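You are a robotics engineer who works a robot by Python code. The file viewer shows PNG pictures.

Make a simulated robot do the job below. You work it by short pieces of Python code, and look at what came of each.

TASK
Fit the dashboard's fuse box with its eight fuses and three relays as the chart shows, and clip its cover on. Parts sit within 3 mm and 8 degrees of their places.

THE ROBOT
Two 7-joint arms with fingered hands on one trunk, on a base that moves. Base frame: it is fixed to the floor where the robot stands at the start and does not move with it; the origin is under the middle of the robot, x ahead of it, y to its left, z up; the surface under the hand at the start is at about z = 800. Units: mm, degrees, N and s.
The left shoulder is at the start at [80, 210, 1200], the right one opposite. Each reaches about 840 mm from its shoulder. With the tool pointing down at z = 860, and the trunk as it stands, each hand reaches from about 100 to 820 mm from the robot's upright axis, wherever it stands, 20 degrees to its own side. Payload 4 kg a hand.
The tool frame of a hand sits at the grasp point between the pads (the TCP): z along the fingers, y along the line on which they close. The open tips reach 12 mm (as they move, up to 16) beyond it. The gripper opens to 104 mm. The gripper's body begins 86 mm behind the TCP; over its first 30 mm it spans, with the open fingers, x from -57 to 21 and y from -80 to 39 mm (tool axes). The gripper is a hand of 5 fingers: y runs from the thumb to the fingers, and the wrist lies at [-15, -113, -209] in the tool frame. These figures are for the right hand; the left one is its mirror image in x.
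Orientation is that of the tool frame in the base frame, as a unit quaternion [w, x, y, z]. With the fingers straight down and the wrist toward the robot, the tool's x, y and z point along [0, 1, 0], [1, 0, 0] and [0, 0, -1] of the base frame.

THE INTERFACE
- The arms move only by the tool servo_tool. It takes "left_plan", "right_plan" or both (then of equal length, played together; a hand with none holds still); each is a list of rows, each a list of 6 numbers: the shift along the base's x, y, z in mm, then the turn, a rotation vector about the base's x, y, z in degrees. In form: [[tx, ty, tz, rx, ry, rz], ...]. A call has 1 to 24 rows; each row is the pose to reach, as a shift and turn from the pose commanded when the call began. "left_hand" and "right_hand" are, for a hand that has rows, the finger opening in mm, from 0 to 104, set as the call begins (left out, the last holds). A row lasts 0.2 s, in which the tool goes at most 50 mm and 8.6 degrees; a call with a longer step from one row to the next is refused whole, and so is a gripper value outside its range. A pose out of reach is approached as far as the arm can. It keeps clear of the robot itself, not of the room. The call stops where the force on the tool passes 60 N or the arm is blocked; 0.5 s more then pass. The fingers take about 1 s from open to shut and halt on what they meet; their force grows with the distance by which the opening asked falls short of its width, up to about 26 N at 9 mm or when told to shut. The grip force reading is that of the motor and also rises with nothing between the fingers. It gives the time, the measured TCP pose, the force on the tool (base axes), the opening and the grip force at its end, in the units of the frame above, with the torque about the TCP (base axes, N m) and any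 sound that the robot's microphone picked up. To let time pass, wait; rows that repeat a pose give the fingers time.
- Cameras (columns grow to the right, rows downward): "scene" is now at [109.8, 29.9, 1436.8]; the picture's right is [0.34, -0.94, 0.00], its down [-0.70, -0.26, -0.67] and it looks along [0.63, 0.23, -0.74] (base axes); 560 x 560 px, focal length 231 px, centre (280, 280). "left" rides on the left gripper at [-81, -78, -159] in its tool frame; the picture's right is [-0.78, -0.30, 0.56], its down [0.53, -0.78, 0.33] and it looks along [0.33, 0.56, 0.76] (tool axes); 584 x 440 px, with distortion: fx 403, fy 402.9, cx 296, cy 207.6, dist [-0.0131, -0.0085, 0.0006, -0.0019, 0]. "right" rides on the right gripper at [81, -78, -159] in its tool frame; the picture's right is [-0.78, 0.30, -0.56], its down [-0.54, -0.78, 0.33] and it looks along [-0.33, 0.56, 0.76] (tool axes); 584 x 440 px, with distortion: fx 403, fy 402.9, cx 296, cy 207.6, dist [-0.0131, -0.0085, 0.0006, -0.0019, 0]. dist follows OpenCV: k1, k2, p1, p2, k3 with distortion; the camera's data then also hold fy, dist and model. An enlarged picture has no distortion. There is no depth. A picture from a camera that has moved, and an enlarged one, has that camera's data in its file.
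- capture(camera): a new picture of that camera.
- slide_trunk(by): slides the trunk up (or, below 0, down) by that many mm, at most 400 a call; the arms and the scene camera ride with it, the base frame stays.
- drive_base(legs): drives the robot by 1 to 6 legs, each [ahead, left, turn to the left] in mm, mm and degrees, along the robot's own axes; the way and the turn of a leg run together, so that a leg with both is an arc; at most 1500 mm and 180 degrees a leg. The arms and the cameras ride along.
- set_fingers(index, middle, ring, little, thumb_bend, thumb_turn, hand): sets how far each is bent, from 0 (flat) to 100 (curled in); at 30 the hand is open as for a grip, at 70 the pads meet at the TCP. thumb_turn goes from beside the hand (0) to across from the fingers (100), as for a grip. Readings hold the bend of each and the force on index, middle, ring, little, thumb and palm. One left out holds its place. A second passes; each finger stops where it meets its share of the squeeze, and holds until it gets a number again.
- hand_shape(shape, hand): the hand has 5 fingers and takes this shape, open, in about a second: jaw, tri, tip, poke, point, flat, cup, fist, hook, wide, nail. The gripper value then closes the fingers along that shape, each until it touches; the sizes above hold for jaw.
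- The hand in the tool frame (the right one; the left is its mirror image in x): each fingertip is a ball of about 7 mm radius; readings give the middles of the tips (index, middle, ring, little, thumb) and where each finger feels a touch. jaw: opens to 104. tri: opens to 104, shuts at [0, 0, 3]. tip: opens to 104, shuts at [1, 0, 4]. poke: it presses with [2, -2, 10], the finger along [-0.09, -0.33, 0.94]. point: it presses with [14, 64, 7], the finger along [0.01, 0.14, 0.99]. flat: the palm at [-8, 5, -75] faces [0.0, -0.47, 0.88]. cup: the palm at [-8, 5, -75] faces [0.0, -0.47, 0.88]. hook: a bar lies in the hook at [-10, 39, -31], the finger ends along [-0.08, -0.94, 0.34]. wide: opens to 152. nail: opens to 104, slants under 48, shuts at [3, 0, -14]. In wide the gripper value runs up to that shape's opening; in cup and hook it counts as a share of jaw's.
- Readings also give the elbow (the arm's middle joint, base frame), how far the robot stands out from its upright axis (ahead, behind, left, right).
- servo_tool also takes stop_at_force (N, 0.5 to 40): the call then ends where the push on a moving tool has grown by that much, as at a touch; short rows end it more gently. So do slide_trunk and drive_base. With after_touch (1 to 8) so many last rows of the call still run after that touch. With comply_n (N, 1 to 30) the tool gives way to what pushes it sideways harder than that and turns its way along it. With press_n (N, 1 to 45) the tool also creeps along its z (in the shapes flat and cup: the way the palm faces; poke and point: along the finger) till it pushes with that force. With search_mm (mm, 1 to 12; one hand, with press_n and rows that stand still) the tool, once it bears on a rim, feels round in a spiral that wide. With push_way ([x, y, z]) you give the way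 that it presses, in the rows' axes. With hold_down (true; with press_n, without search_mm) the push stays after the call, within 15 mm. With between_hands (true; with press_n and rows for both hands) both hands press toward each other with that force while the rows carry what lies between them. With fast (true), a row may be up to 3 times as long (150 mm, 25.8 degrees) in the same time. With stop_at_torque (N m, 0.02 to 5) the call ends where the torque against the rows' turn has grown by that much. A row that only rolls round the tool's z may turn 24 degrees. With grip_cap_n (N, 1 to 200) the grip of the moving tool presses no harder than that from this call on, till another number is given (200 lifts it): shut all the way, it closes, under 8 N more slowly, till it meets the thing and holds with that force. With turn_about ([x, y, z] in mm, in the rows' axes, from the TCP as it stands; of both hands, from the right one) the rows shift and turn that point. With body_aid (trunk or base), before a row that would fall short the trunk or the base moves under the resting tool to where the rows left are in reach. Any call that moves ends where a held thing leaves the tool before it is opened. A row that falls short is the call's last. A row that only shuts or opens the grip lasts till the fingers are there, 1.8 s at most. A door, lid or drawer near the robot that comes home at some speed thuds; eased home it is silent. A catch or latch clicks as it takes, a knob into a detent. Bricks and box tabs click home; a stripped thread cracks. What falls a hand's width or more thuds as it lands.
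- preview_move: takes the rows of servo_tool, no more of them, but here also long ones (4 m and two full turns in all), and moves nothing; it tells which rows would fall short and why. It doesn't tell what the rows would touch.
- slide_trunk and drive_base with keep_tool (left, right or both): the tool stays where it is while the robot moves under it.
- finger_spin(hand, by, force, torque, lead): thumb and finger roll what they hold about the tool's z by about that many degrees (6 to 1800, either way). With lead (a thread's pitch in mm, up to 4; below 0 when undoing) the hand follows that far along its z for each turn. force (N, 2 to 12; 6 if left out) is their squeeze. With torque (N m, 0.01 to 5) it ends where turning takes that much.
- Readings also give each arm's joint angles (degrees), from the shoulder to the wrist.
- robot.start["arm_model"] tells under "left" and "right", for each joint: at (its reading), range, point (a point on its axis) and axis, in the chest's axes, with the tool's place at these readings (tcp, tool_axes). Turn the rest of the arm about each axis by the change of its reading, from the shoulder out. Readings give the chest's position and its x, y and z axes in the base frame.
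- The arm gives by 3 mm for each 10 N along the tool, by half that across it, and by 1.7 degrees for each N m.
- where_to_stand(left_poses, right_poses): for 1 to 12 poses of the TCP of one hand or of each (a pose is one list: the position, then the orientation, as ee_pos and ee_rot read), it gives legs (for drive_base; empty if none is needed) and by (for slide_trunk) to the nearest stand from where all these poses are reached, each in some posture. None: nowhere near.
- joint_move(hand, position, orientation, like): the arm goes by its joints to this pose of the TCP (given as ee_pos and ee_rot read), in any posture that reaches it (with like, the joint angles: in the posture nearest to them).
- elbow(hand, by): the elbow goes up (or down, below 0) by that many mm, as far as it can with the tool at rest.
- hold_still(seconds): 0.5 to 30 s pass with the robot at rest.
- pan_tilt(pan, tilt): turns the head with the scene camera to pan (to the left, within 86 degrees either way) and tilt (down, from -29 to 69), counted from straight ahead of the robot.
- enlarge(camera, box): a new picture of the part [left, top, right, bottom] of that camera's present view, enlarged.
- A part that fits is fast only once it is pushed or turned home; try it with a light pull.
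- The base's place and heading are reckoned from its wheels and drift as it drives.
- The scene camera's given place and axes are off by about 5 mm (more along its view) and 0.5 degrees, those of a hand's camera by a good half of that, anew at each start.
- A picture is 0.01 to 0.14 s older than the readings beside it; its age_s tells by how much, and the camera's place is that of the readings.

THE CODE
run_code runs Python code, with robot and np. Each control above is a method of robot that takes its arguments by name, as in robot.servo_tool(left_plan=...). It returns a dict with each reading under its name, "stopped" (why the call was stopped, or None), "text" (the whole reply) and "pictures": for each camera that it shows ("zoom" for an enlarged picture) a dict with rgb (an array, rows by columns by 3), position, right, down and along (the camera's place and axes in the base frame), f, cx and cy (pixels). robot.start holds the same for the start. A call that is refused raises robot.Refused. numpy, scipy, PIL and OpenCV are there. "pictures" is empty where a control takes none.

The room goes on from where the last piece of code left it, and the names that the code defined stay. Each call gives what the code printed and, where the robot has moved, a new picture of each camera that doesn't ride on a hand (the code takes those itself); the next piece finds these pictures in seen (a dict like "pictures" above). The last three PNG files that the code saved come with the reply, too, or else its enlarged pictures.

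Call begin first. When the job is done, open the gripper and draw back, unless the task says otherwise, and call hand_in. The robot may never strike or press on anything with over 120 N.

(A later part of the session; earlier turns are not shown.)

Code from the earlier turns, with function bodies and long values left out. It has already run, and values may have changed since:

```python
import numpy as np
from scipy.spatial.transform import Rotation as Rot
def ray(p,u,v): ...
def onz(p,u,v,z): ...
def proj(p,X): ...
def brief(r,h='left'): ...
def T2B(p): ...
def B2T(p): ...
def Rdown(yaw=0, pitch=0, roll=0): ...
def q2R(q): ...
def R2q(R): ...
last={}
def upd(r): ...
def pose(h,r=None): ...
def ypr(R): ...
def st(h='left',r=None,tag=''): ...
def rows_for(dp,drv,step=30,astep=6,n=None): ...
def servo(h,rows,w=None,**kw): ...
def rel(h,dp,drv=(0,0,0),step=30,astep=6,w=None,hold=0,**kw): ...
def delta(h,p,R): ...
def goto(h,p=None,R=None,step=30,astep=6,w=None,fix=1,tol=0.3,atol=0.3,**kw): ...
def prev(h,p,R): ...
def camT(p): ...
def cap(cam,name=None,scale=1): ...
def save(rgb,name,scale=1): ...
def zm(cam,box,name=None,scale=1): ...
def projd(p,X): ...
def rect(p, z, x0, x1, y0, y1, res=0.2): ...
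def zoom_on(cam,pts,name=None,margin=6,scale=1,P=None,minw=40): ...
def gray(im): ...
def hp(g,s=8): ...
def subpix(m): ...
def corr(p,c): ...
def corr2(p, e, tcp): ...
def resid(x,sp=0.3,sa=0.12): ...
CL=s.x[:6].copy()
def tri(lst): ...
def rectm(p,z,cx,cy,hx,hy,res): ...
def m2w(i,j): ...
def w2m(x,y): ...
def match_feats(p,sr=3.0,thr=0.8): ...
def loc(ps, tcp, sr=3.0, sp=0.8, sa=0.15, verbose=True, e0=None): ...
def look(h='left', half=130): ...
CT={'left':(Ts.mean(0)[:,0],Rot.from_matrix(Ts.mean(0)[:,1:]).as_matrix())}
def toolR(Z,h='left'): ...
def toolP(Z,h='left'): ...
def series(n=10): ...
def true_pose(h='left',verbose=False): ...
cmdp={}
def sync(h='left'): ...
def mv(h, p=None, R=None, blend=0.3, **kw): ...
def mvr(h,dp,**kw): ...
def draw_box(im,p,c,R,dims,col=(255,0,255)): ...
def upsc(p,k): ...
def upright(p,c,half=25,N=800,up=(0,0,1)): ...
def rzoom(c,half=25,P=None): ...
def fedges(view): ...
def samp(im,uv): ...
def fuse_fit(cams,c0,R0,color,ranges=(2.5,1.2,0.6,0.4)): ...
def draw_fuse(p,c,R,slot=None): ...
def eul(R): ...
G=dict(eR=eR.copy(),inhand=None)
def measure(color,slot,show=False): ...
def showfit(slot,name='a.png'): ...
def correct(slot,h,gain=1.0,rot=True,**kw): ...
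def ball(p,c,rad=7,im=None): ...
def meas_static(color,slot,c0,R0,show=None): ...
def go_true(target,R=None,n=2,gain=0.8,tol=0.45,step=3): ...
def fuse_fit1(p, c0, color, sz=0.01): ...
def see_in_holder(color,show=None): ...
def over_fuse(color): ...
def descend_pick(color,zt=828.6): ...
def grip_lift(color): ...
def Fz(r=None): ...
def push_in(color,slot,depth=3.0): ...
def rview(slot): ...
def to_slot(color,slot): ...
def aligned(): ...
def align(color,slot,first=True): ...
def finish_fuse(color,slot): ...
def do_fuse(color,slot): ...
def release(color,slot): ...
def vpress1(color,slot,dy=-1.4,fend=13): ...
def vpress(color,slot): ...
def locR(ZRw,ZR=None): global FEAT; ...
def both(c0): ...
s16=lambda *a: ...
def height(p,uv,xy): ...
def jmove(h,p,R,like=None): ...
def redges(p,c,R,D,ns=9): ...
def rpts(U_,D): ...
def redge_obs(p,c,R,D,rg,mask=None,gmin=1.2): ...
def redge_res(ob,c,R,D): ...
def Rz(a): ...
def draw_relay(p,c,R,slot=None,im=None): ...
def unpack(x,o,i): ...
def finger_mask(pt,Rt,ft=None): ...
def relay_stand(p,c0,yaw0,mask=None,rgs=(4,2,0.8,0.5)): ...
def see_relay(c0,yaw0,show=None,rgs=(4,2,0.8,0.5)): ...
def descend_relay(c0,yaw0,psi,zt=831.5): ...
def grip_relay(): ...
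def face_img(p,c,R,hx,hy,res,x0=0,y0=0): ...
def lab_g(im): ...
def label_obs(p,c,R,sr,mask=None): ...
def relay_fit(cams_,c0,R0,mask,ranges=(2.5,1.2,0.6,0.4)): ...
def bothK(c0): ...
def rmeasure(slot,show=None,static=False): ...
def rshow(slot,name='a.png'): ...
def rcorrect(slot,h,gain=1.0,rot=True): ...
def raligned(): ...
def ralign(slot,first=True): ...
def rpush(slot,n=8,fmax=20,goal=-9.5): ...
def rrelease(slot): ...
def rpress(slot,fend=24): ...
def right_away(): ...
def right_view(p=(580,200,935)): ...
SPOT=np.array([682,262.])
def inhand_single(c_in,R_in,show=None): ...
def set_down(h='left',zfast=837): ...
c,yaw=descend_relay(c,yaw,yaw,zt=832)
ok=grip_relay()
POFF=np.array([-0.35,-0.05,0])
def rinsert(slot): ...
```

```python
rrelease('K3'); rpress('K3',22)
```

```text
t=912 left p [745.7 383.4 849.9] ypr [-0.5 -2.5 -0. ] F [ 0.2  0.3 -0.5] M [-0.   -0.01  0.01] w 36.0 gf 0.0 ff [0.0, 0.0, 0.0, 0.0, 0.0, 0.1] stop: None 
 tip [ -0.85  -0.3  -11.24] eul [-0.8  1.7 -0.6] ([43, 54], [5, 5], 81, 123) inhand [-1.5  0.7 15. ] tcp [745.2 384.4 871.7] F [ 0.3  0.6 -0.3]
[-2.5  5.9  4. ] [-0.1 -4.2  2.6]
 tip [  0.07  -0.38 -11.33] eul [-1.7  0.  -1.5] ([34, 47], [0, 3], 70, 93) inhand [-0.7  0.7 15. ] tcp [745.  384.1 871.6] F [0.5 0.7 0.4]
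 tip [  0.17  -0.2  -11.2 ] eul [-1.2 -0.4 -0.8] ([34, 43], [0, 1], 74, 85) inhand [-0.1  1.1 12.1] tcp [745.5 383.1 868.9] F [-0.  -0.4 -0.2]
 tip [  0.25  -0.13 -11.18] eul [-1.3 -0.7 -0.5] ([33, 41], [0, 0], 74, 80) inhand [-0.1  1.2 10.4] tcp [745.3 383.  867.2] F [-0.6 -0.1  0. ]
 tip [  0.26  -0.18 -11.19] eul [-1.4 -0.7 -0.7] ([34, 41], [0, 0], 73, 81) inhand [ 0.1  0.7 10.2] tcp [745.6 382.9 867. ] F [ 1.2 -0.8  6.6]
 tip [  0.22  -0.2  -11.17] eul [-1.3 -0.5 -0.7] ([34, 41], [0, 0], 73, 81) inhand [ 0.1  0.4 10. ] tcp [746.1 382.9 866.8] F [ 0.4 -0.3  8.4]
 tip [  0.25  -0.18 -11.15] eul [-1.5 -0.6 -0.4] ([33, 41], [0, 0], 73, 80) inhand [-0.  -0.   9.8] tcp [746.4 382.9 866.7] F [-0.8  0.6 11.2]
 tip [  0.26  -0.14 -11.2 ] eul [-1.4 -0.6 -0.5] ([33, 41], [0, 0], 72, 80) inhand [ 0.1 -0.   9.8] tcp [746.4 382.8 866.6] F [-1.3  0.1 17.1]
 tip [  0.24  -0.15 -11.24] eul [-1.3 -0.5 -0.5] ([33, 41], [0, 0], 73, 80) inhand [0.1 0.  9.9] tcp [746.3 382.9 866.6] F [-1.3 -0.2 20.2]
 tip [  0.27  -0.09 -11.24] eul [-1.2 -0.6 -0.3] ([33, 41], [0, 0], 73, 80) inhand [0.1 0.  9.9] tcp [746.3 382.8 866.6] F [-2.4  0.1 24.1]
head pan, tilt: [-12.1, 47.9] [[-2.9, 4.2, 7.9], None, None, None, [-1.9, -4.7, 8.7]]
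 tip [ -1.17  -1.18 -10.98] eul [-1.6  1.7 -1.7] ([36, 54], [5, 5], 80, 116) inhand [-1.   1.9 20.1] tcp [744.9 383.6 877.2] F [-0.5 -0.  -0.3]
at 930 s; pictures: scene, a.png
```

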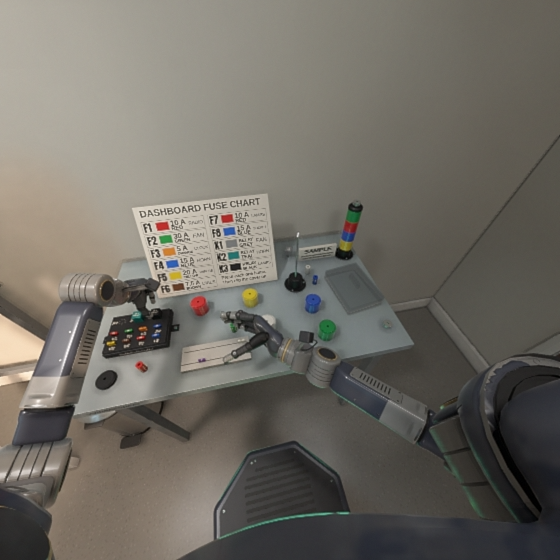

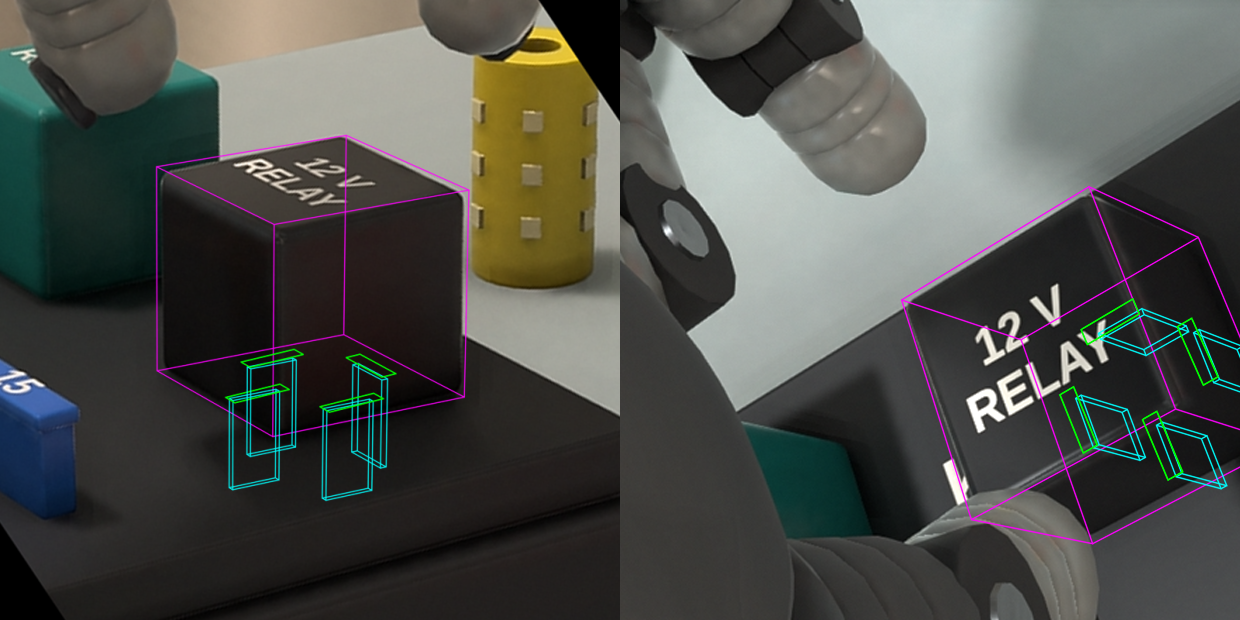

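```python
mv('left',[735,390,920],Rdown(),step=10); mv('left',[620,400,980],Rdown(),step=20)
right_away()
upd(robot.hand_shape(shape='tip',hand='right')); servo('right',[[0]*6]*6,42); servo('left',[[0]*6]*6,42)
print(last['left_fingertips'],last['right_fingertips'])
ZL=corr(zm('left',[150,160,460,392]),CL); ZRr=zm('right',[130,160,440,392])
pL,RL=pose('left'); pR,RR=pose('right')
mv('left',[620,200,1000],Rdown(65),step=25); print(prev('left',[620,150,1000],Rdown(130)).split('\n')[0])
mv('left',[620,150,1000],Rdown(130),step=25); st()
PB=corr(cap('left','a.png',1.6),CL)
mv('left',[620,300,1000],Rdown(50),step=25); mv('left',[560,480,1050],Rdown(0),step=25); st()
save(np.hstack([ZL['rgb'][:436],ZRr['rgb'][:436]]),'b.png')
```

```text
right hand would fall short: row 7, 8, 9, 10, 11, 12, 13, 14, 15, 16 (row 7: the arm would meet the robot's body; short by 6.0 mm and 3.0 degrees; another posture of the arm reaches the last pose; with body_aid the robot looks for a place from which the rows are in reach)
 t=941 right p [ 499.2 -341.9 1100.5] ypr [-20.2   0.2   0.3] F [ 0.4 -0.4 -0.2] M [ 0.01  0.01 -0.03] w 103.5 gf 0.0 ff [0.1, 0.0, 0.1, 0.0, 0.0, 0.0] stop: None 
[103.8, 76.1, -51.3, 118.8, 77.3, -97.6, 24.7]
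[[0.4, 29.1, 3.3], [7.7, -4.6, -46.8], [25.0, -7.2, -55.5], [36.3, -8.3, -60.6], [0.8, -28.3, 2.9]] [[-0.7, 28.1, 4.2], [-8.8, -3.4, -47.4], [-24.9, -6.9, -54.8], [-35.4, -7.6, -62.5], [0.1, -29.0, 3.8]]
left hand would fall short: row 10, 11 (row 10: the arm would meet the robot's body; short by 6.0 mm and 7.0 degrees; another posture of the arm reaches the last pose; with body_aid the robot looks for a place from which the rows are in reach)
off by [ 2.2  9.6 -0.3]
 t=952 left p [622.2 159.6 999.7] ypr [116.5   0.1   0. ] F [ 0.6 -0.8  0.9] M [-0.03  0.02 -0.04] w 41.8 gf 0.1 ff [0.1, 0.0, 0.1, 0.0, 0.1, 0.1] stop: None 
 t=958 left p [ 558.5  480.3 1050.6] ypr [-0.1 -0.  -0.4] F [-0.3  0.1  0.2] M [-0.   -0.01 -0.01] w 41.8 gf 0.1 ff [0.0, 0.0, 0.0, 0.0, 0.1, 0.0] stop: None
at 958 s; pictures: scene, a.png, b.png
```

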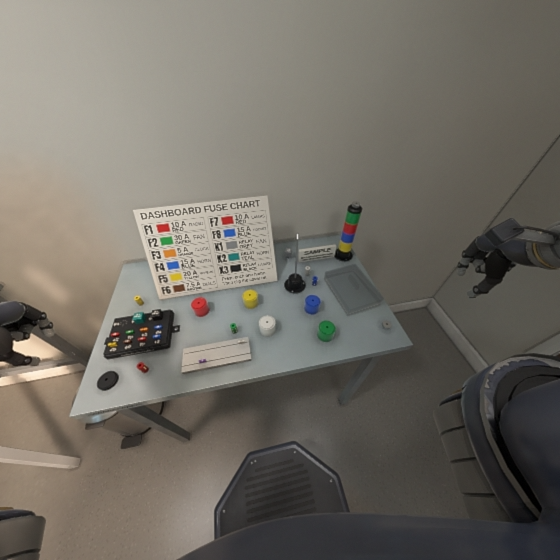

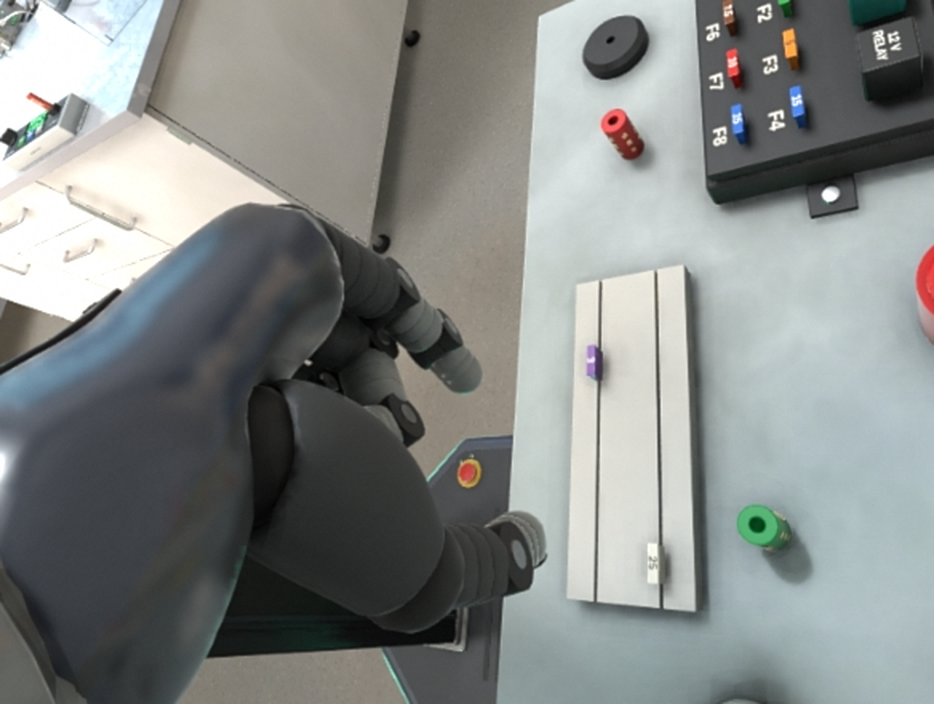

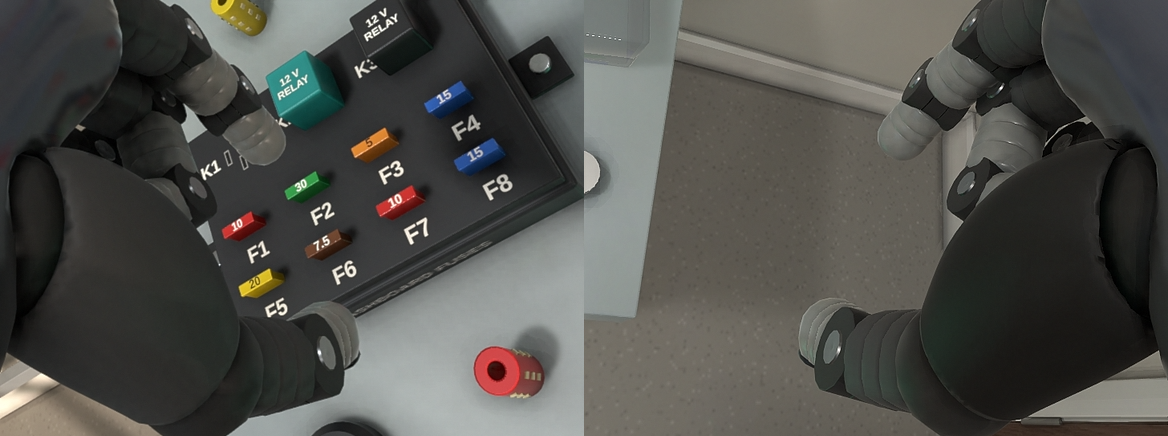

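```python
print('column foot',onz(PB,460/1.6,650/1.6,250).round())
cL,RcL=CT['left']; Mx=np.diag([-1,1,1.])
# nominal mounts
RcL0=RcL@Rot.from_rotvec(-np.radians(CL[3:])).as_matrix(); cL0=cL-RcL0@CL[:3]
RcR0=Mx@RcL0@Mx; cR0=Mx@cL0
print(cR0.round(1),(RR.T@(ZRr['position']-pR)).round(1)); print(np.abs(RR.T@np.stack([ZRr['right'],ZRr['down'],ZRr['along']],1)-RcR0).max())
D_=[]
for (a,b_,dep) in [((325,350),(249,347),172),((248,88),(328,90),195),((268,166),(314,160),208),((198,188),(382,184),180)]:
    XL=cL+RcL@np.array([(a[0]-ZL['cx'])/ZL['f'],(a[1]-ZL['cy'])/ZL['f'],1])*dep
    Xc=RcR0.T@(Mx@XL-cR0); obs_=np.array([(b_[0]-ZRr['cx'])/ZRr['f'],(b_[1]-ZRr['cy'])/ZRr['f'],1])*Xc[2]
    D_.append(Xc-obs_)
print(np.round(D_,1))
CR1=np.r_[np.mean(D_,0),0,0,0]
CT['right']=(cR0+RcR0@CR1[:3],RcR0)
r=upd(robot.drive_base(legs=[[160,-40,0]])); print(r['stopped'],B2T(np.r_[r['robot x, y, heading'][:2],0]),r['robot x, y, heading'][2],r['stands out'])
sync('left');sync('right'); st('left'); st('right')
```

```text
column foot [ 98.  11. 250.]
[  80.8  -78.1 -160.1] [  80.   -77.9 -158. ]
0.001378900729506749
[[3.  2.2 0. ]
 [3.1 0.4 0. ]
 [1.6 2.8 0. ]
 [2.  2.1 0. ]]
None [327.55586913  62.08858672   0.        ] 17.6 [441.0, 270.0, 557.0, 544.0]
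 t=960 left p [ 719.1  440.9 1051.2] ypr [-0.2  0.  -0.3] F [0.9 0.9 0.3] M [-0.01  0.    0.01] w 41.8 gf 0.1 ff [0.0, 0.0, 0.0, 0.0, 0.1, 0.0] stop: None 
 t=960 right p [ 659.5 -378.1 1100.3] ypr [-20.2   0.1   0.2] F [-0.   0.3 -0.4] M [ 0.02 -0.03 -0.01] w 40.1 gf 0.0 ff [0.0, 0.0, 0.0, 0.0, 0.0, 0.0] stop: None
at 960 s; pictures: scene
```

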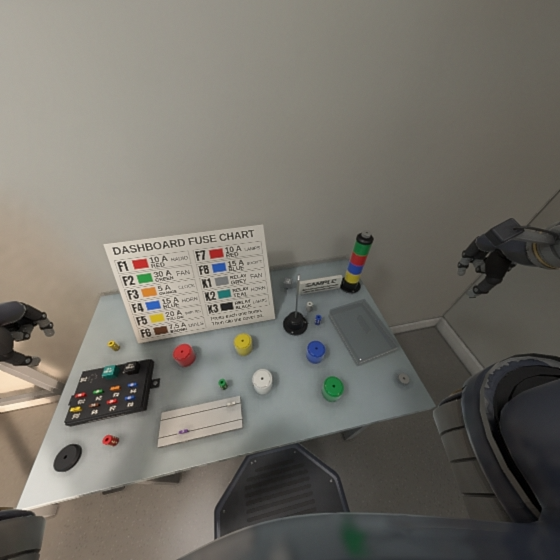

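```python
def arm_clear(h='right'):
    p,R=pose(h); w=p+R@np.array([-15 if h=='right' else 15,-113,-209.]); e=B2T(last[h+'_elbow']); cam=p+R@np.array([81 if h=='right' else -81,-78,-159.])
    def seg(a,b,xy,top):
        t=np.linspace(0,1,60)[:,None]; P=a+(b-a)*t
        return np.sqrt(((P[:,:2]-xy)**2).sum(1)+np.maximum(P[:,2]-top,0)**2).min().round()
    print(' wrist',w.round(),'elbow',e.round(),'cam',cam.round(),'| rod: fore',seg(w,e,OBS['rod'],1034),'cam',seg(cam,w,OBS['rod'],1034),'| tower: fore',seg(w,e,OBS['tower'],1040),last[h+'_joint angles'])
OBS=dict(rod=np.array([809,-78.]),tower=np.array([925,-315.]))
print(prev('right',[760,-170,1095],Rdown(35)).split('\n')[0])
mv('right',[760,-170,1095],Rdown(35),step=25); st('right'); arm_clear()
t=prev('right',[950,-110,1085],Rdown(66)); print(t.split('\n')[0])
if t.startswith('every'):
    mv('right',[950,-110,1085],Rdown(66),step=20); st('right'); arm_clear()
    print(prev('right',[964,-92,832],Rdown(66)).split('\n')[0])
upd(robot.hold_still(seconds=0.6))
V1=corr(cap('right','a.png',1.6),CR1)
```

```text
every row is in reach
 t=962 right p [ 761.3 -170.8 1095.3] ypr [34.9 -0.  -0.4] F [-0.1 -0.5  0.2] M [-0.02  0.02  0.  ] w 40.1 gf 0.0 ff [0.0, 0.0, 0.0, 0.1, 0.0, 0.0] stop: None 
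 wrist [ 676. -247. 1304.] elbow [ 502. -426. 1137.] cam [ 650. -148. 1254.] | rod: fore 345.0 cam 280.0 | tower: fore 367.0 [68.7, 79.3, -57.6, 112.6, 87.8, -87.1, 5.3]
every row is in reach
 t=965 right p [ 948.8 -111.4 1083.6] ypr [66.1  0.1  0.5] F [ 0.2 -0.3 -0.4] M [-0.01  0.   -0.03] w 40.1 gf 0.0 ff [0.0, 0.1, 0.0, 0.0, 0.0, 0.0] stop: None 
 wrist [ 918. -221. 1293.] elbow [ 657. -314. 1176.] cam [ 844. -150. 1243.] | rod: fore 277.0 cam 224.0 | tower: fore 241.0 [31.0, 86.0, -58.7, 52.8, 94.1, -86.6, -45.3]
every row is in reach
at 966 s; pictures: scene, a.png
```

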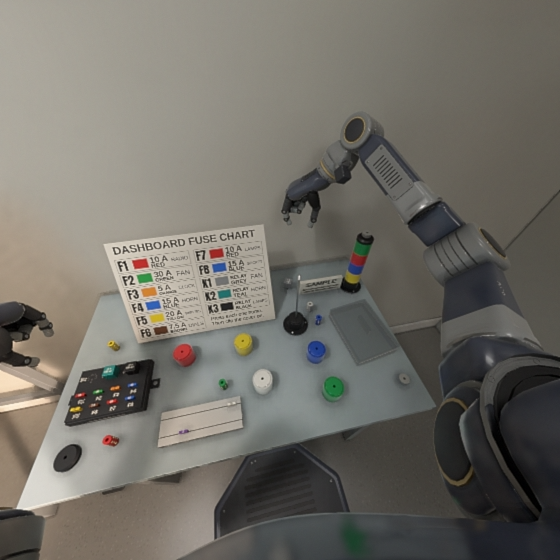

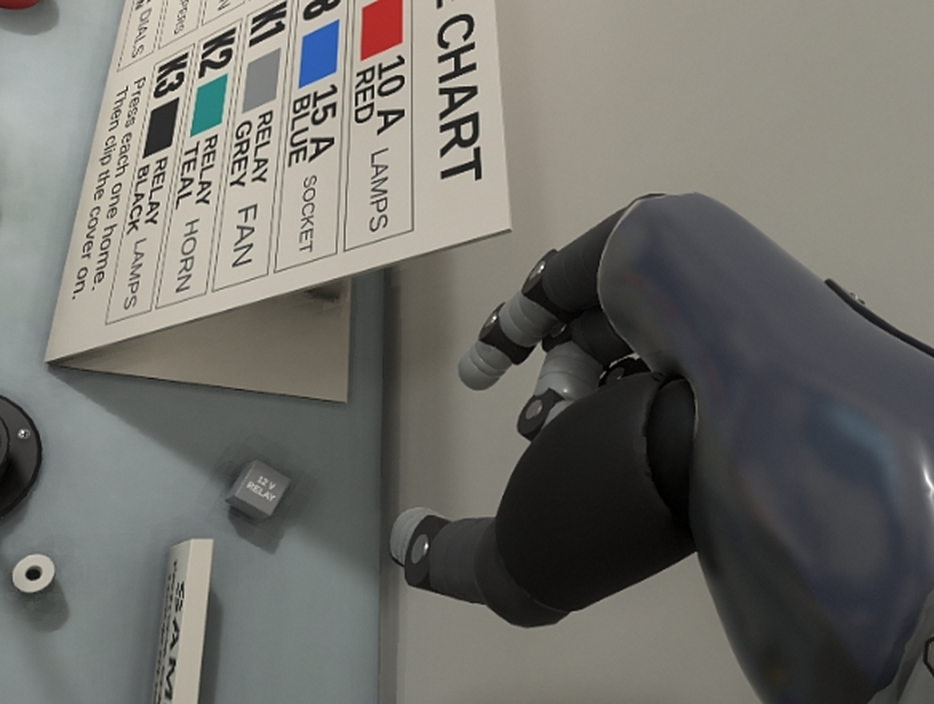

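```python
for n,uv,z in [('relay',(262,487),836),('sign top front',(191,540),857),('sign top back',(213,539),857),('sign foot',(169,547),801),('chart foot f',(47,361),801),('chart foot b',(347,402),802),('chart top',(511,231),1047),('white core',(33,573),838),('wall',(385,400),800)]:
    print(n,onz(V1,*s16(*uv),z).round(1))
S3=cap('scene'); Sd=zoom_on('scene',[[990,-100,830],[820,-88,1040],[930,-340,1060],[750,-280,800]],margin=10,P=S3)
save(Sd['rgb'],'b.png',1.6)
mv('right',[955,-112,1000],step=12); st('right'); arm_clear()
mv('right',[958,-106,940],step=10,stop_at_force=4); st('right'); arm_clear()
V2=corr(cap('right','a.png',1.6),CR1)
```

```text
relay [964.  -88.4 836. ]
sign top front [ 922.3 -121.3  857. ]
sign top back [ 933.6 -120.8  857. ]
sign foot [ 921.1 -120.8  801. ]
chart foot f [840.5 -14.4 801. ]
chart foot b [1032.2  -17.5  802. ]
chart top [1005.3   -4.6 1047. ]
white core [ 854.  -135.5  838. ]
wall [1064.7  -11.5  800. ]
 t=968 right p [ 956.6 -113.6  999.8] ypr [66.1  0.1  0.5] F [0.5 0.6 0.4] M [-0.09  0.03 -0.02] w 40.1 gf 0.0 ff [0.1, 0.0, 0.0, 0.0, 0.0, 0.1] stop: None 
 wrist [ 926. -223. 1209.] elbow [ 645. -317. 1134.] cam [ 852. -152. 1160.] | rod: fore 233.0 cam 152.0 | tower: fore 179.0 [31.9, 77.8, -63.3, 53.1, 92.0, -79.2, -50.1]
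 t=971 right p [ 957.9 -106.7  939.4] ypr [66.1  0.3  0.4] F [ 0.9 -0.1  0.8] M [-0.02 -0.03 -0.01] w 40.1 gf 0.0 ff [0.0, 0.1, 0.1, 0.1, 0.0, 0.0] stop: None 
 wrist [ 928. -216. 1149.] elbow [ 642. -308. 1104.] cam [ 854. -145. 1099.] | rod: fore 197.0 cam 104.0 | tower: fore 139.0 [30.8, 71.5, -64.3, 51.4, 88.7, -74.5, -53.7]
at 971 s; pictures: scene, b.png, a.png
```

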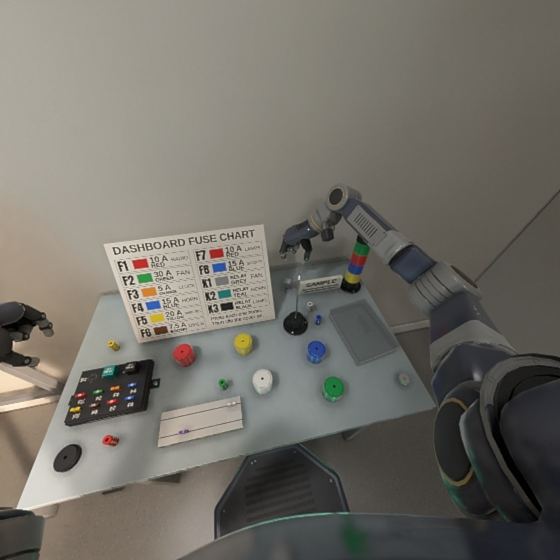

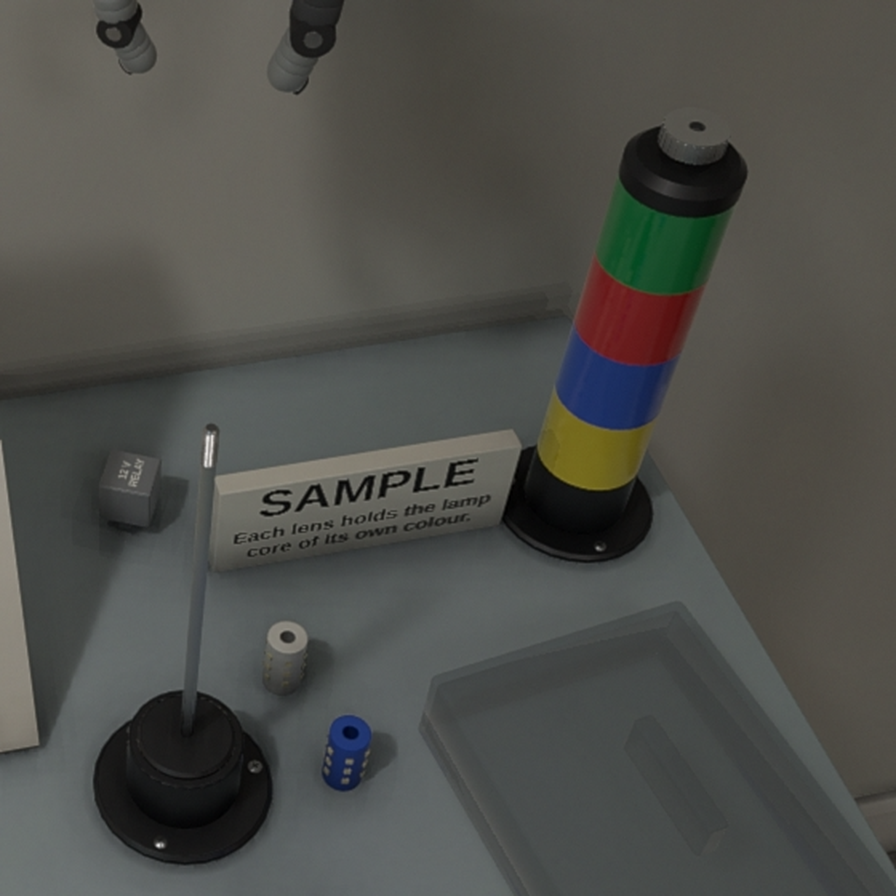

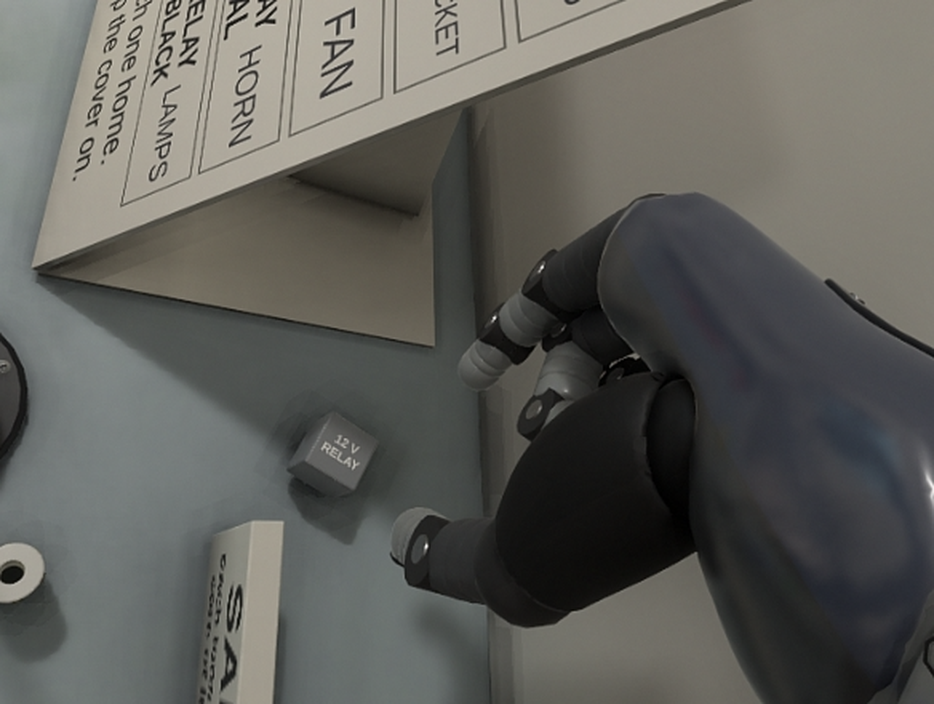

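```python
OBS=dict(rod=np.array([809,-75.]),tower=np.array([926,-311.]))
def see_relayR(c0,yaw0,show=None,rgs=(4,2,0.8,0.5)):
    Z=upsc(corr(zoom_on('right',[np.asarray(c0)-[0,0,10]],margin=65),CR1),1.4); pt=toolP(Z,'right'); Rt=toolR(Z,'right')
    c,yaw,q=relay_stand(Z,np.asarray(c0,float),yaw0,finger_mask(pt,Rt,np.array(last['right_fingertips'])),rgs)
    pm=pose('right')[0]; d=c-pt
    print(' relay',c.round(1),round(yaw,1),q,'tcp',pt.round(1),pm.round(1),'in tool',(Rt.T@d).round(1))
    if show: save(draw_relay(Z,c,Rz(yaw)),show)
    return c,yaw,d,(pt[2]+pm[2])/2
print(onz(V2,*s16(341,452),836))
mv('right',[964,-92,905],Rdown(71),step=8,stop_at_force=4); st('right'); arm_clear()
mv('right',[964,-89,875],step=6,stop_at_force=4); st('right'); arm_clear(); upd(robot.hold_still(seconds=0.5))
c,yaw,d,z=see_relayR([964,-88.4,836],62,'a.png')
Sd=zoom_on('scene',[[990,-100,830],[820,-88,1100],[930,-340,1100],[750,-280,800]],'b.png',margin=10,scale=1.6)
```

```text
[963.75737593 -88.69391202 836.        ]
 t=973 right p [964.  -90.7 904.8] ypr [71.1 -0.1 -0.2] F [-0.5 -0.4  0.4] M [ 0.01 -0.    0.02] w 40.1 gf 0.1 ff [0.1, 0.0, 0.1, 0.0, 0.0, 0.0] stop: None 
 wrist [ 941. -203. 1114.] elbow [ 651. -288. 1096.] cam [ 861. -138. 1063.] | rod: fore 176.0 cam 87.0 | tower: fore 122.0 [26.7, 69.5, -65.1, 44.8, 90.5, -72.5, -62.6]
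 t=975 right p [963.8 -88.8 875.4] ypr [71.  -0.1 -0.3] F [ 0.   0.1 -0.3] M [-0.01 -0.02 -0.04] w 40.1 gf 0.1 ff [0.1, 0.1, 0.0, 0.0, 0.0, 0.0] stop: None 
 wrist [ 940. -200. 1084.] elbow [ 651. -280. 1082.] cam [ 861. -136. 1034.] | rod: fore 163.0 cam 80.0 | tower: fore 112.0 [25.4, 66.9, -64.9, 42.2, 89.6, -70.1, -65.5]
 relay [965.8 -87.4 836. ] 63.3 (47, 33) tcp [964.  -89.  874.1] [963.7 -88.4 875.1] in tool [-1.   2.  38.1]
at 976 s; pictures: scene, a.png, b.png
```

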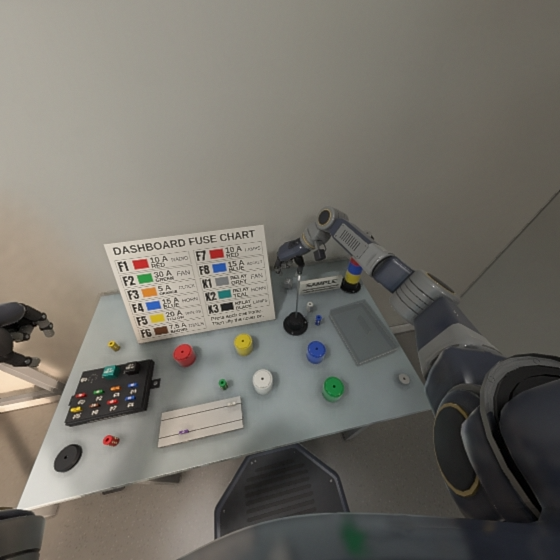

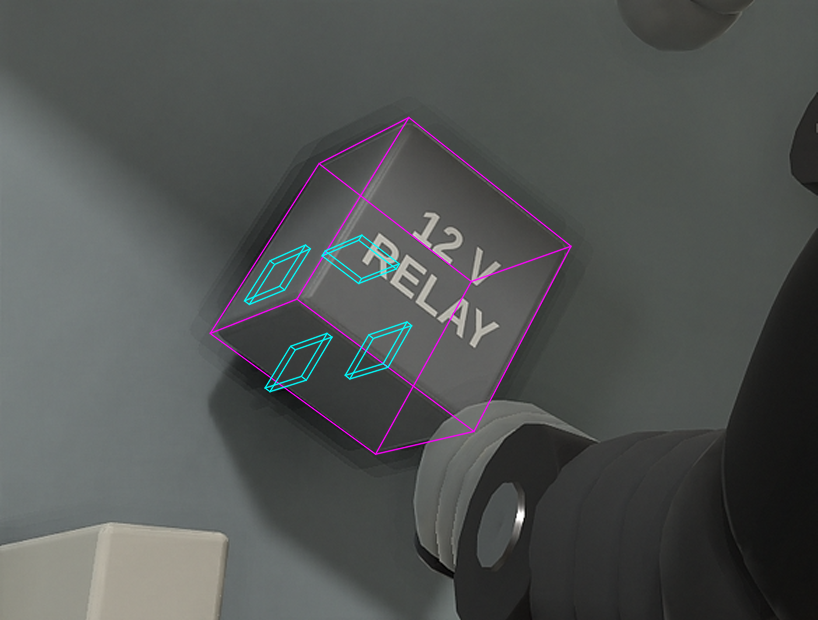

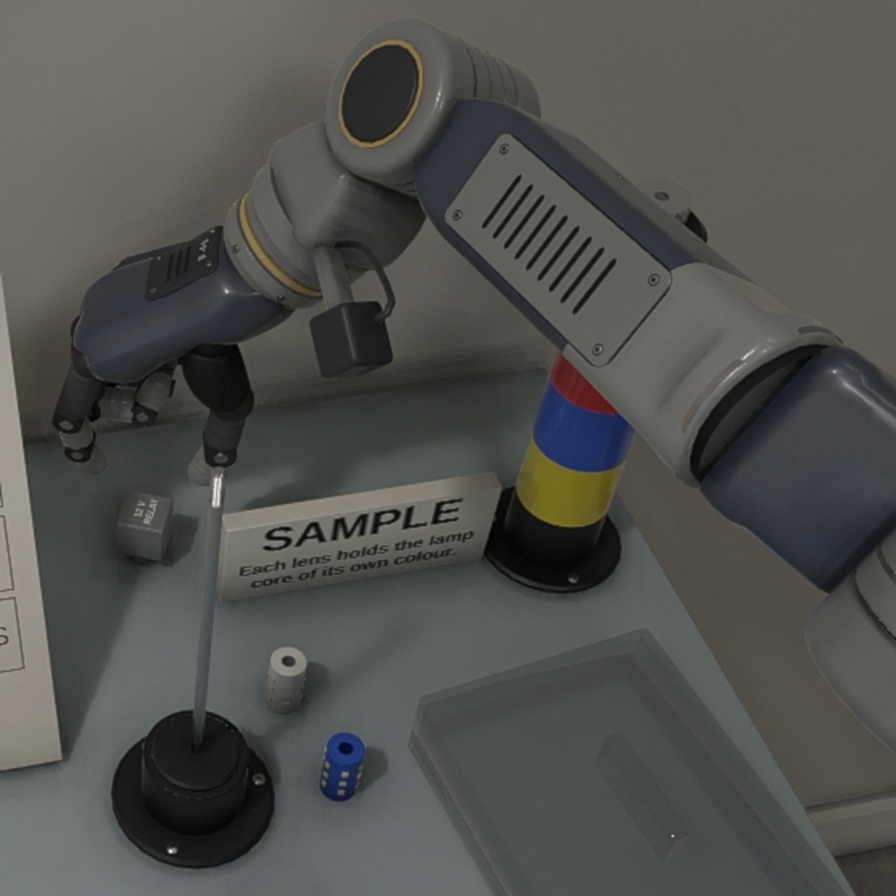

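```python
offR=-Rdown(71)@np.array([0,-0.6,0])
r=rel('right',[d[0]+offR[0],d[1]+offR[1],850-z],step=3,stop_at_force=3); st('right'); arm_clear()
c,yaw,d,z=see_relayR(c,yaw,rgs=(2.5,1.2,0.6))
if not r['stopped']:
    r=rel('right',[0.8*(d[0]+offR[0]),0.8*(d[1]+offR[1]),832.5-z],step=1.5,stop_at_force=3); st('right'); arm_clear()
c,yaw,d,z=see_relayR(c,yaw,'a.png',rgs=(2.5,1.2,0.6)); print(last['right_fingertips'])
Sd=zoom_on('scene',[[964,-88,830]],'b.png',margin=30,scale=1.6)
```

```text
t=978 right p [966.7 -84.7 850.5] ypr [71.  -0.1 -0.3] F [-0.9  0.9  0.8] M [0.01 0.03 0.  ] w 40.1 gf 0.0 ff [0.0, 0.1, 0.0, 0.0, 0.0, 0.1] stop: None 
 wrist [ 943. -196. 1059.] elbow [ 651. -270. 1076.] cam [ 864. -132. 1009.] | rod: fore 154.0 cam 79.0 | tower: fore 109.0 [23.4, 65.2, -64.2, 38.3, 89.3, -68.3, -68.5]
 relay [964.9 -87.5 836. ] 63.4 (43, 31) tcp [965.8 -86.2 850.2] [966.7 -84.7 850.5] in tool [ 0.4 -1.6 14.2]
 t=980 right p [965.8 -88.2 833.5] ypr [71.1 -0.1 -0.3] F [ 0.2 -0.8 -0.4] M [ 0.02  0.02 -0.05] w 40.1 gf 0.0 ff [0.1, 0.0, 0.0, 0.0, 0.0, 0.0] stop: None 
 wrist [ 942. -200. 1042.] elbow [ 648. -265. 1070.] cam [ 863. -136.  992.] | rod: fore 152.0 cam 81.0 | tower: fore 105.0 [22.6, 63.9, -63.7, 36.2, 89.1, -67.2, -70.8]
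 relay [965.7 -87.5 836. ] 63.5 (53, 36) tcp [965.6 -87.5 832.4] [965.8 -88.2 833.5] in tool [-0.1  0.  -3.6]
[[-0.7, 28.1, 4.2], [-8.8, -3.4, -47.4], [-24.9, -6.9, -54.8], [-35.4, -7.6, -62.5], [0.1, -29.0, 3.8]]
at 981 s; pictures: scene, a.png, b.png
```

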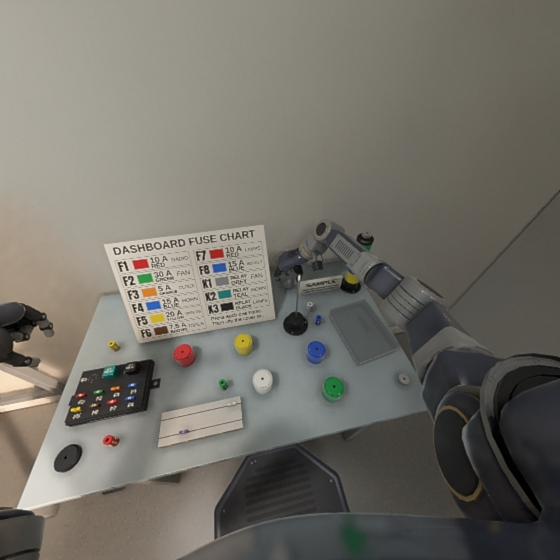

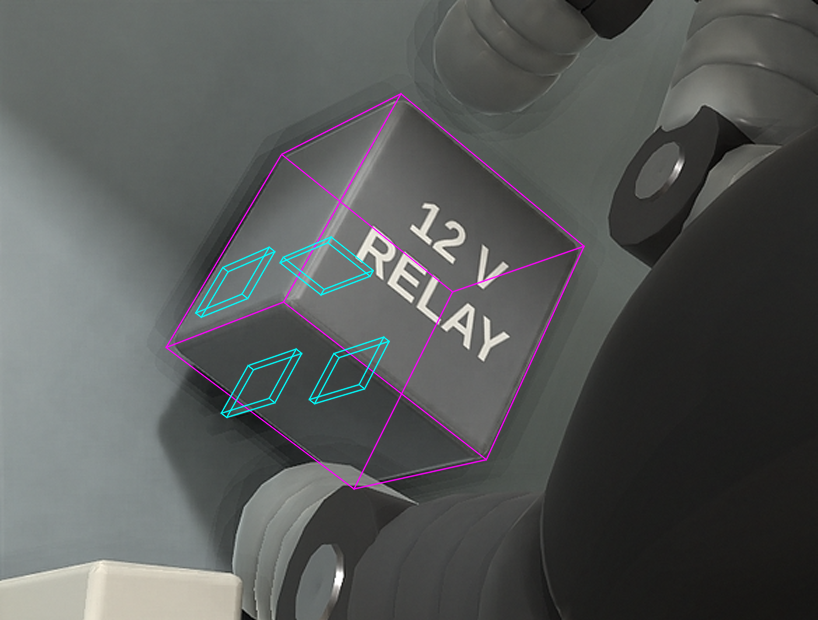

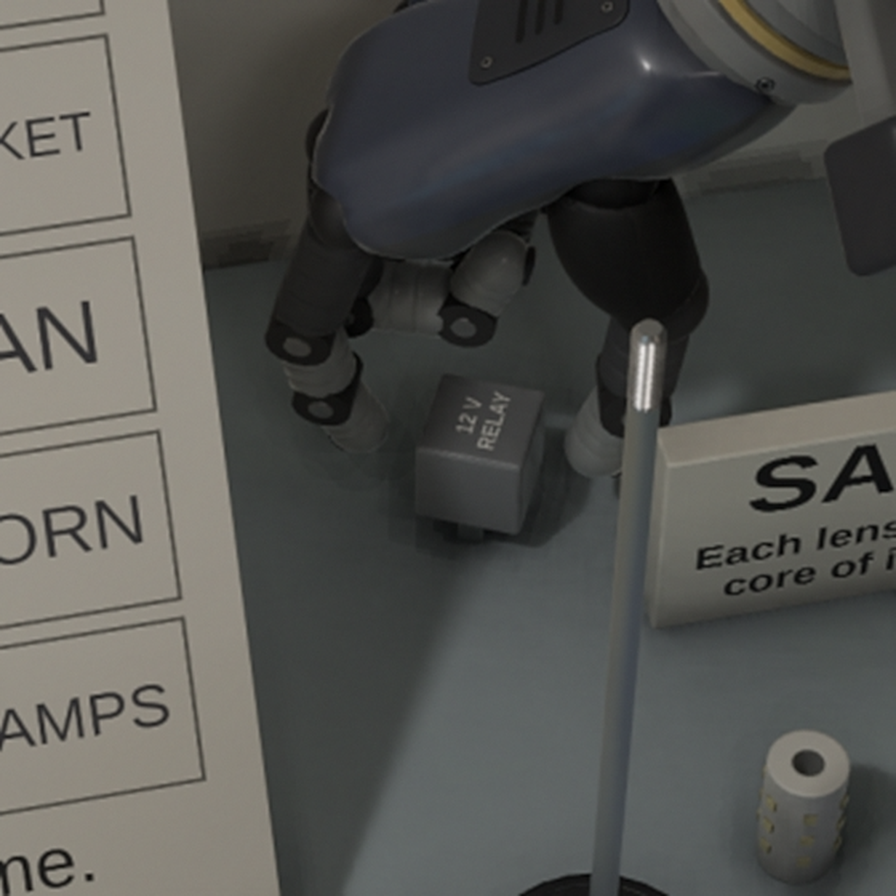

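```python
rel('right',[0,0.3,-1])
r=servo('right',[[0]*6]*9,0,grip_cap_n=6); st('right'); print(r['right_fingertips'][0],r['right_fingertips'][4],r.get('right_touch'))
r=servo('right',[[0]*6]*3,0,grip_cap_n=9); st('right')
ff=r['right_finger forces']
if min(ff[0],ff[4])>3 and abs(r['right_force'][2])<5:
    rel('right',[0,0,12],step=3); sync('right')
    mv('right',[965,-89,880],step=6); st('right')
    mv('right',[964,-92,905],step=8); mv('right',[958,-104,945],Rdown(68),step=10); arm_clear()
    mv('right',[955,-112,1005],step=12); mv('right',[948,-112,1100],step=15); st('right'); arm_clear()
    save(zm('right',[200,190,400,340])['rgb'],'a.png',1.6)
```

```text
t=984 right p [966.8 -86.  832.7] ypr [71.1 -0.1 -0.3] F [-0.   0.3 -0.3] M [ 0.02 -0.03  0.01] w 20.5 gf 6.4 ff [5.7, 0.0, 0.1, 0.0, 5.6, 0.0] stop: None 
[-0.1, 19.4, 3.7] [0.0, -17.2, 3.2] [[0.4, 15.2, 3.2], None, None, None, [-1.5, -12.4, 2.6]]
 t=985 right p [966.9 -86.  832.6] ypr [71.  -0.1 -0.3] F [0.1 0.5 0.3] M [-0.03 -0.02 -0.01] w 22.0 gf 9.1 ff [9.0, 0.0, 0.0, 0.0, 8.9, 0.1] stop: None 
 t=988 right p [965.3 -86.7 879.6] ypr [71.  -0.1 -0.3] F [-0.2 -0.2 -0.5] M [ 0.01  0.02 -0.02] w 22.0 gf 8.7 ff [9.0, 0.0, 0.1, 0.0, 8.9, 0.0] stop: None 
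 wrist [ 930. -216. 1153.] elbow [ 646. -304. 1105.] cam [ 854. -147. 1103.] | rod: fore 200.0 cam 110.0 | tower: fore 139.0 [30.5, 72.0, -63.9, 50.9, 89.9, -75.3, -55.7]
 t=994 right p [ 947.6 -112.7 1100.4] ypr [68.2 -0.3  0.1] F [-0.5 -0.6  0. ] M [ 0.02  0.02 -0.01] w 22.0 gf 8.9 ff [9.0, 0.0, 0.0, 0.0, 8.9, 0.0] stop: None 
 wrist [ 920. -225. 1309.] elbow [ 658. -316. 1183.] cam [ 843. -156. 1259.] | rod: fore 289.0 cam 242.0 | tower: fore 250.0 [30.9, 87.1, -57.7, 52.3, 95.3, -88.3, -46.8]
at 994 s; pictures: scene, a.png
```

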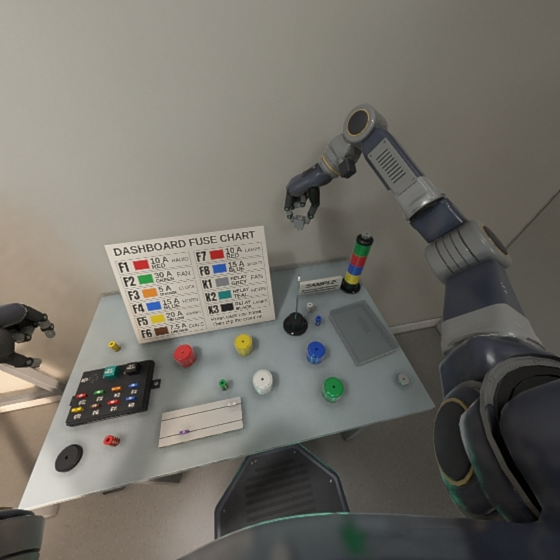

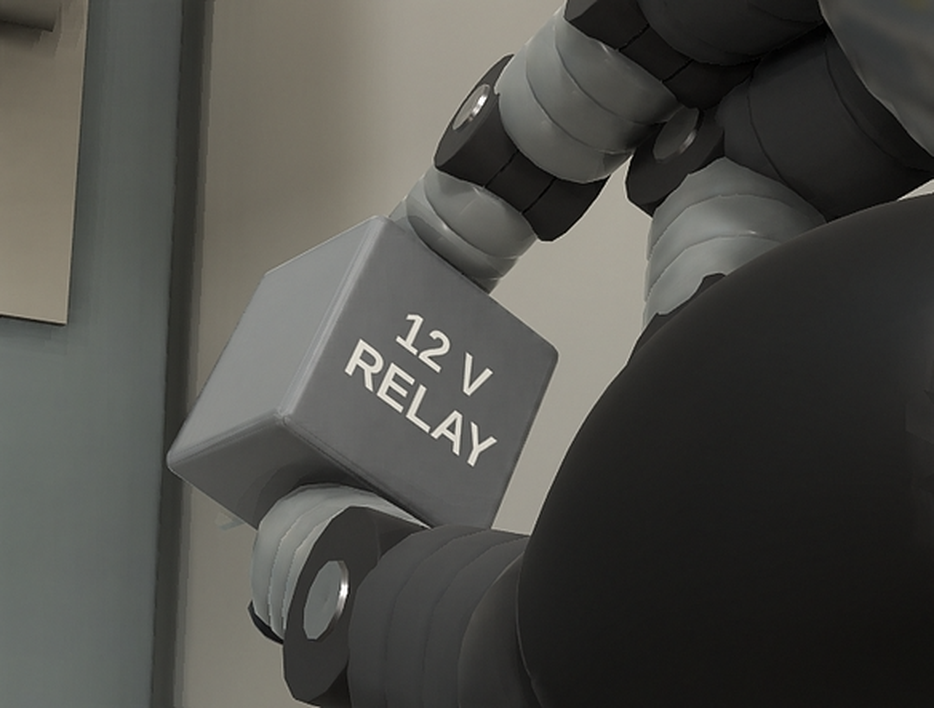

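```python
mv('right',[780,-150,1105],Rdown(35),step=20,astep=4); st('right')
r=upd(robot.drive_base(legs=[[-158,38,0]])); print(r['stopped'],B2T(np.r_[r['robot x, y, heading'][:2],0]),r['robot x, y, heading'][2])
sync('left');sync('right'); st('right')
print(prev('right',[600,-25,900],Rdown(10)).split('\n')[0])
mv('right',[600,-25,900],Rdown(10),step=18,astep=4); st('right')
mv('right',[600,-25,852],step=6); upd(robot.hold_still(seconds=0.5))
Z=upsc(corr(zm('right',[205,213,370,337]),CR1),1.4); pt=toolP(Z,'right'); Rt=toolR(Z,'right')
c,Rf,q=relay_fit([Z],pt+Rt@[0,1,-4.],Rz(4),finger_mask(pt,Rt,np.array(last['right_fingertips'])),ranges=(3,2,1.2,0.6,0.4)); print(c,eul(Rf),q,Rt.T@(c-pt))
save(draw_relay(Z,c,Rf),'a.png'); cap('right','b.png',1.6);
```

```text
t=996 right p [ 779.1 -149.3 1104.2] ypr [34.8 -0.  -0.1] F [-0.7  0.4 -0.4] M [ 0.01  0.04 -0.02] w 22.4 gf 9.2 ff [8.8, 0.1, 0.1, 0.0, 8.7, 0.1] stop: None 
None [169.3817915  100.75861604   0.        ] 17.6
 t=998 right p [ 621.9 -110.3 1103.8] ypr [34.8  0.2 -0.1] F [ 0.3 -0.3  0.8] M [0.   0.   0.01] w 22.4 gf 8.5 ff [8.7, 0.1, 0.0, 0.1, 8.7, 0.1] stop: None 
every row is in reach
 t=1001 right p [599.8 -23.8 899.6] ypr [10.3  0.2 -0.1] F [ 0.3  0.  -0.6] M [0.01 0.01 0.01] w 20.8 gf 8.7 ff [8.3, 0.1, 0.0, 0.1, 8.5, 0.0] stop: None 
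[601.94805983 -23.70669701 858.69021262] [5.96833782 1.84290561 0.76813922] ([38], [5], 51, 54) [-0.19841843  2.56249271 -6.3570064 ]
at 1003 s; pictures: scene, a.png, b.png
```

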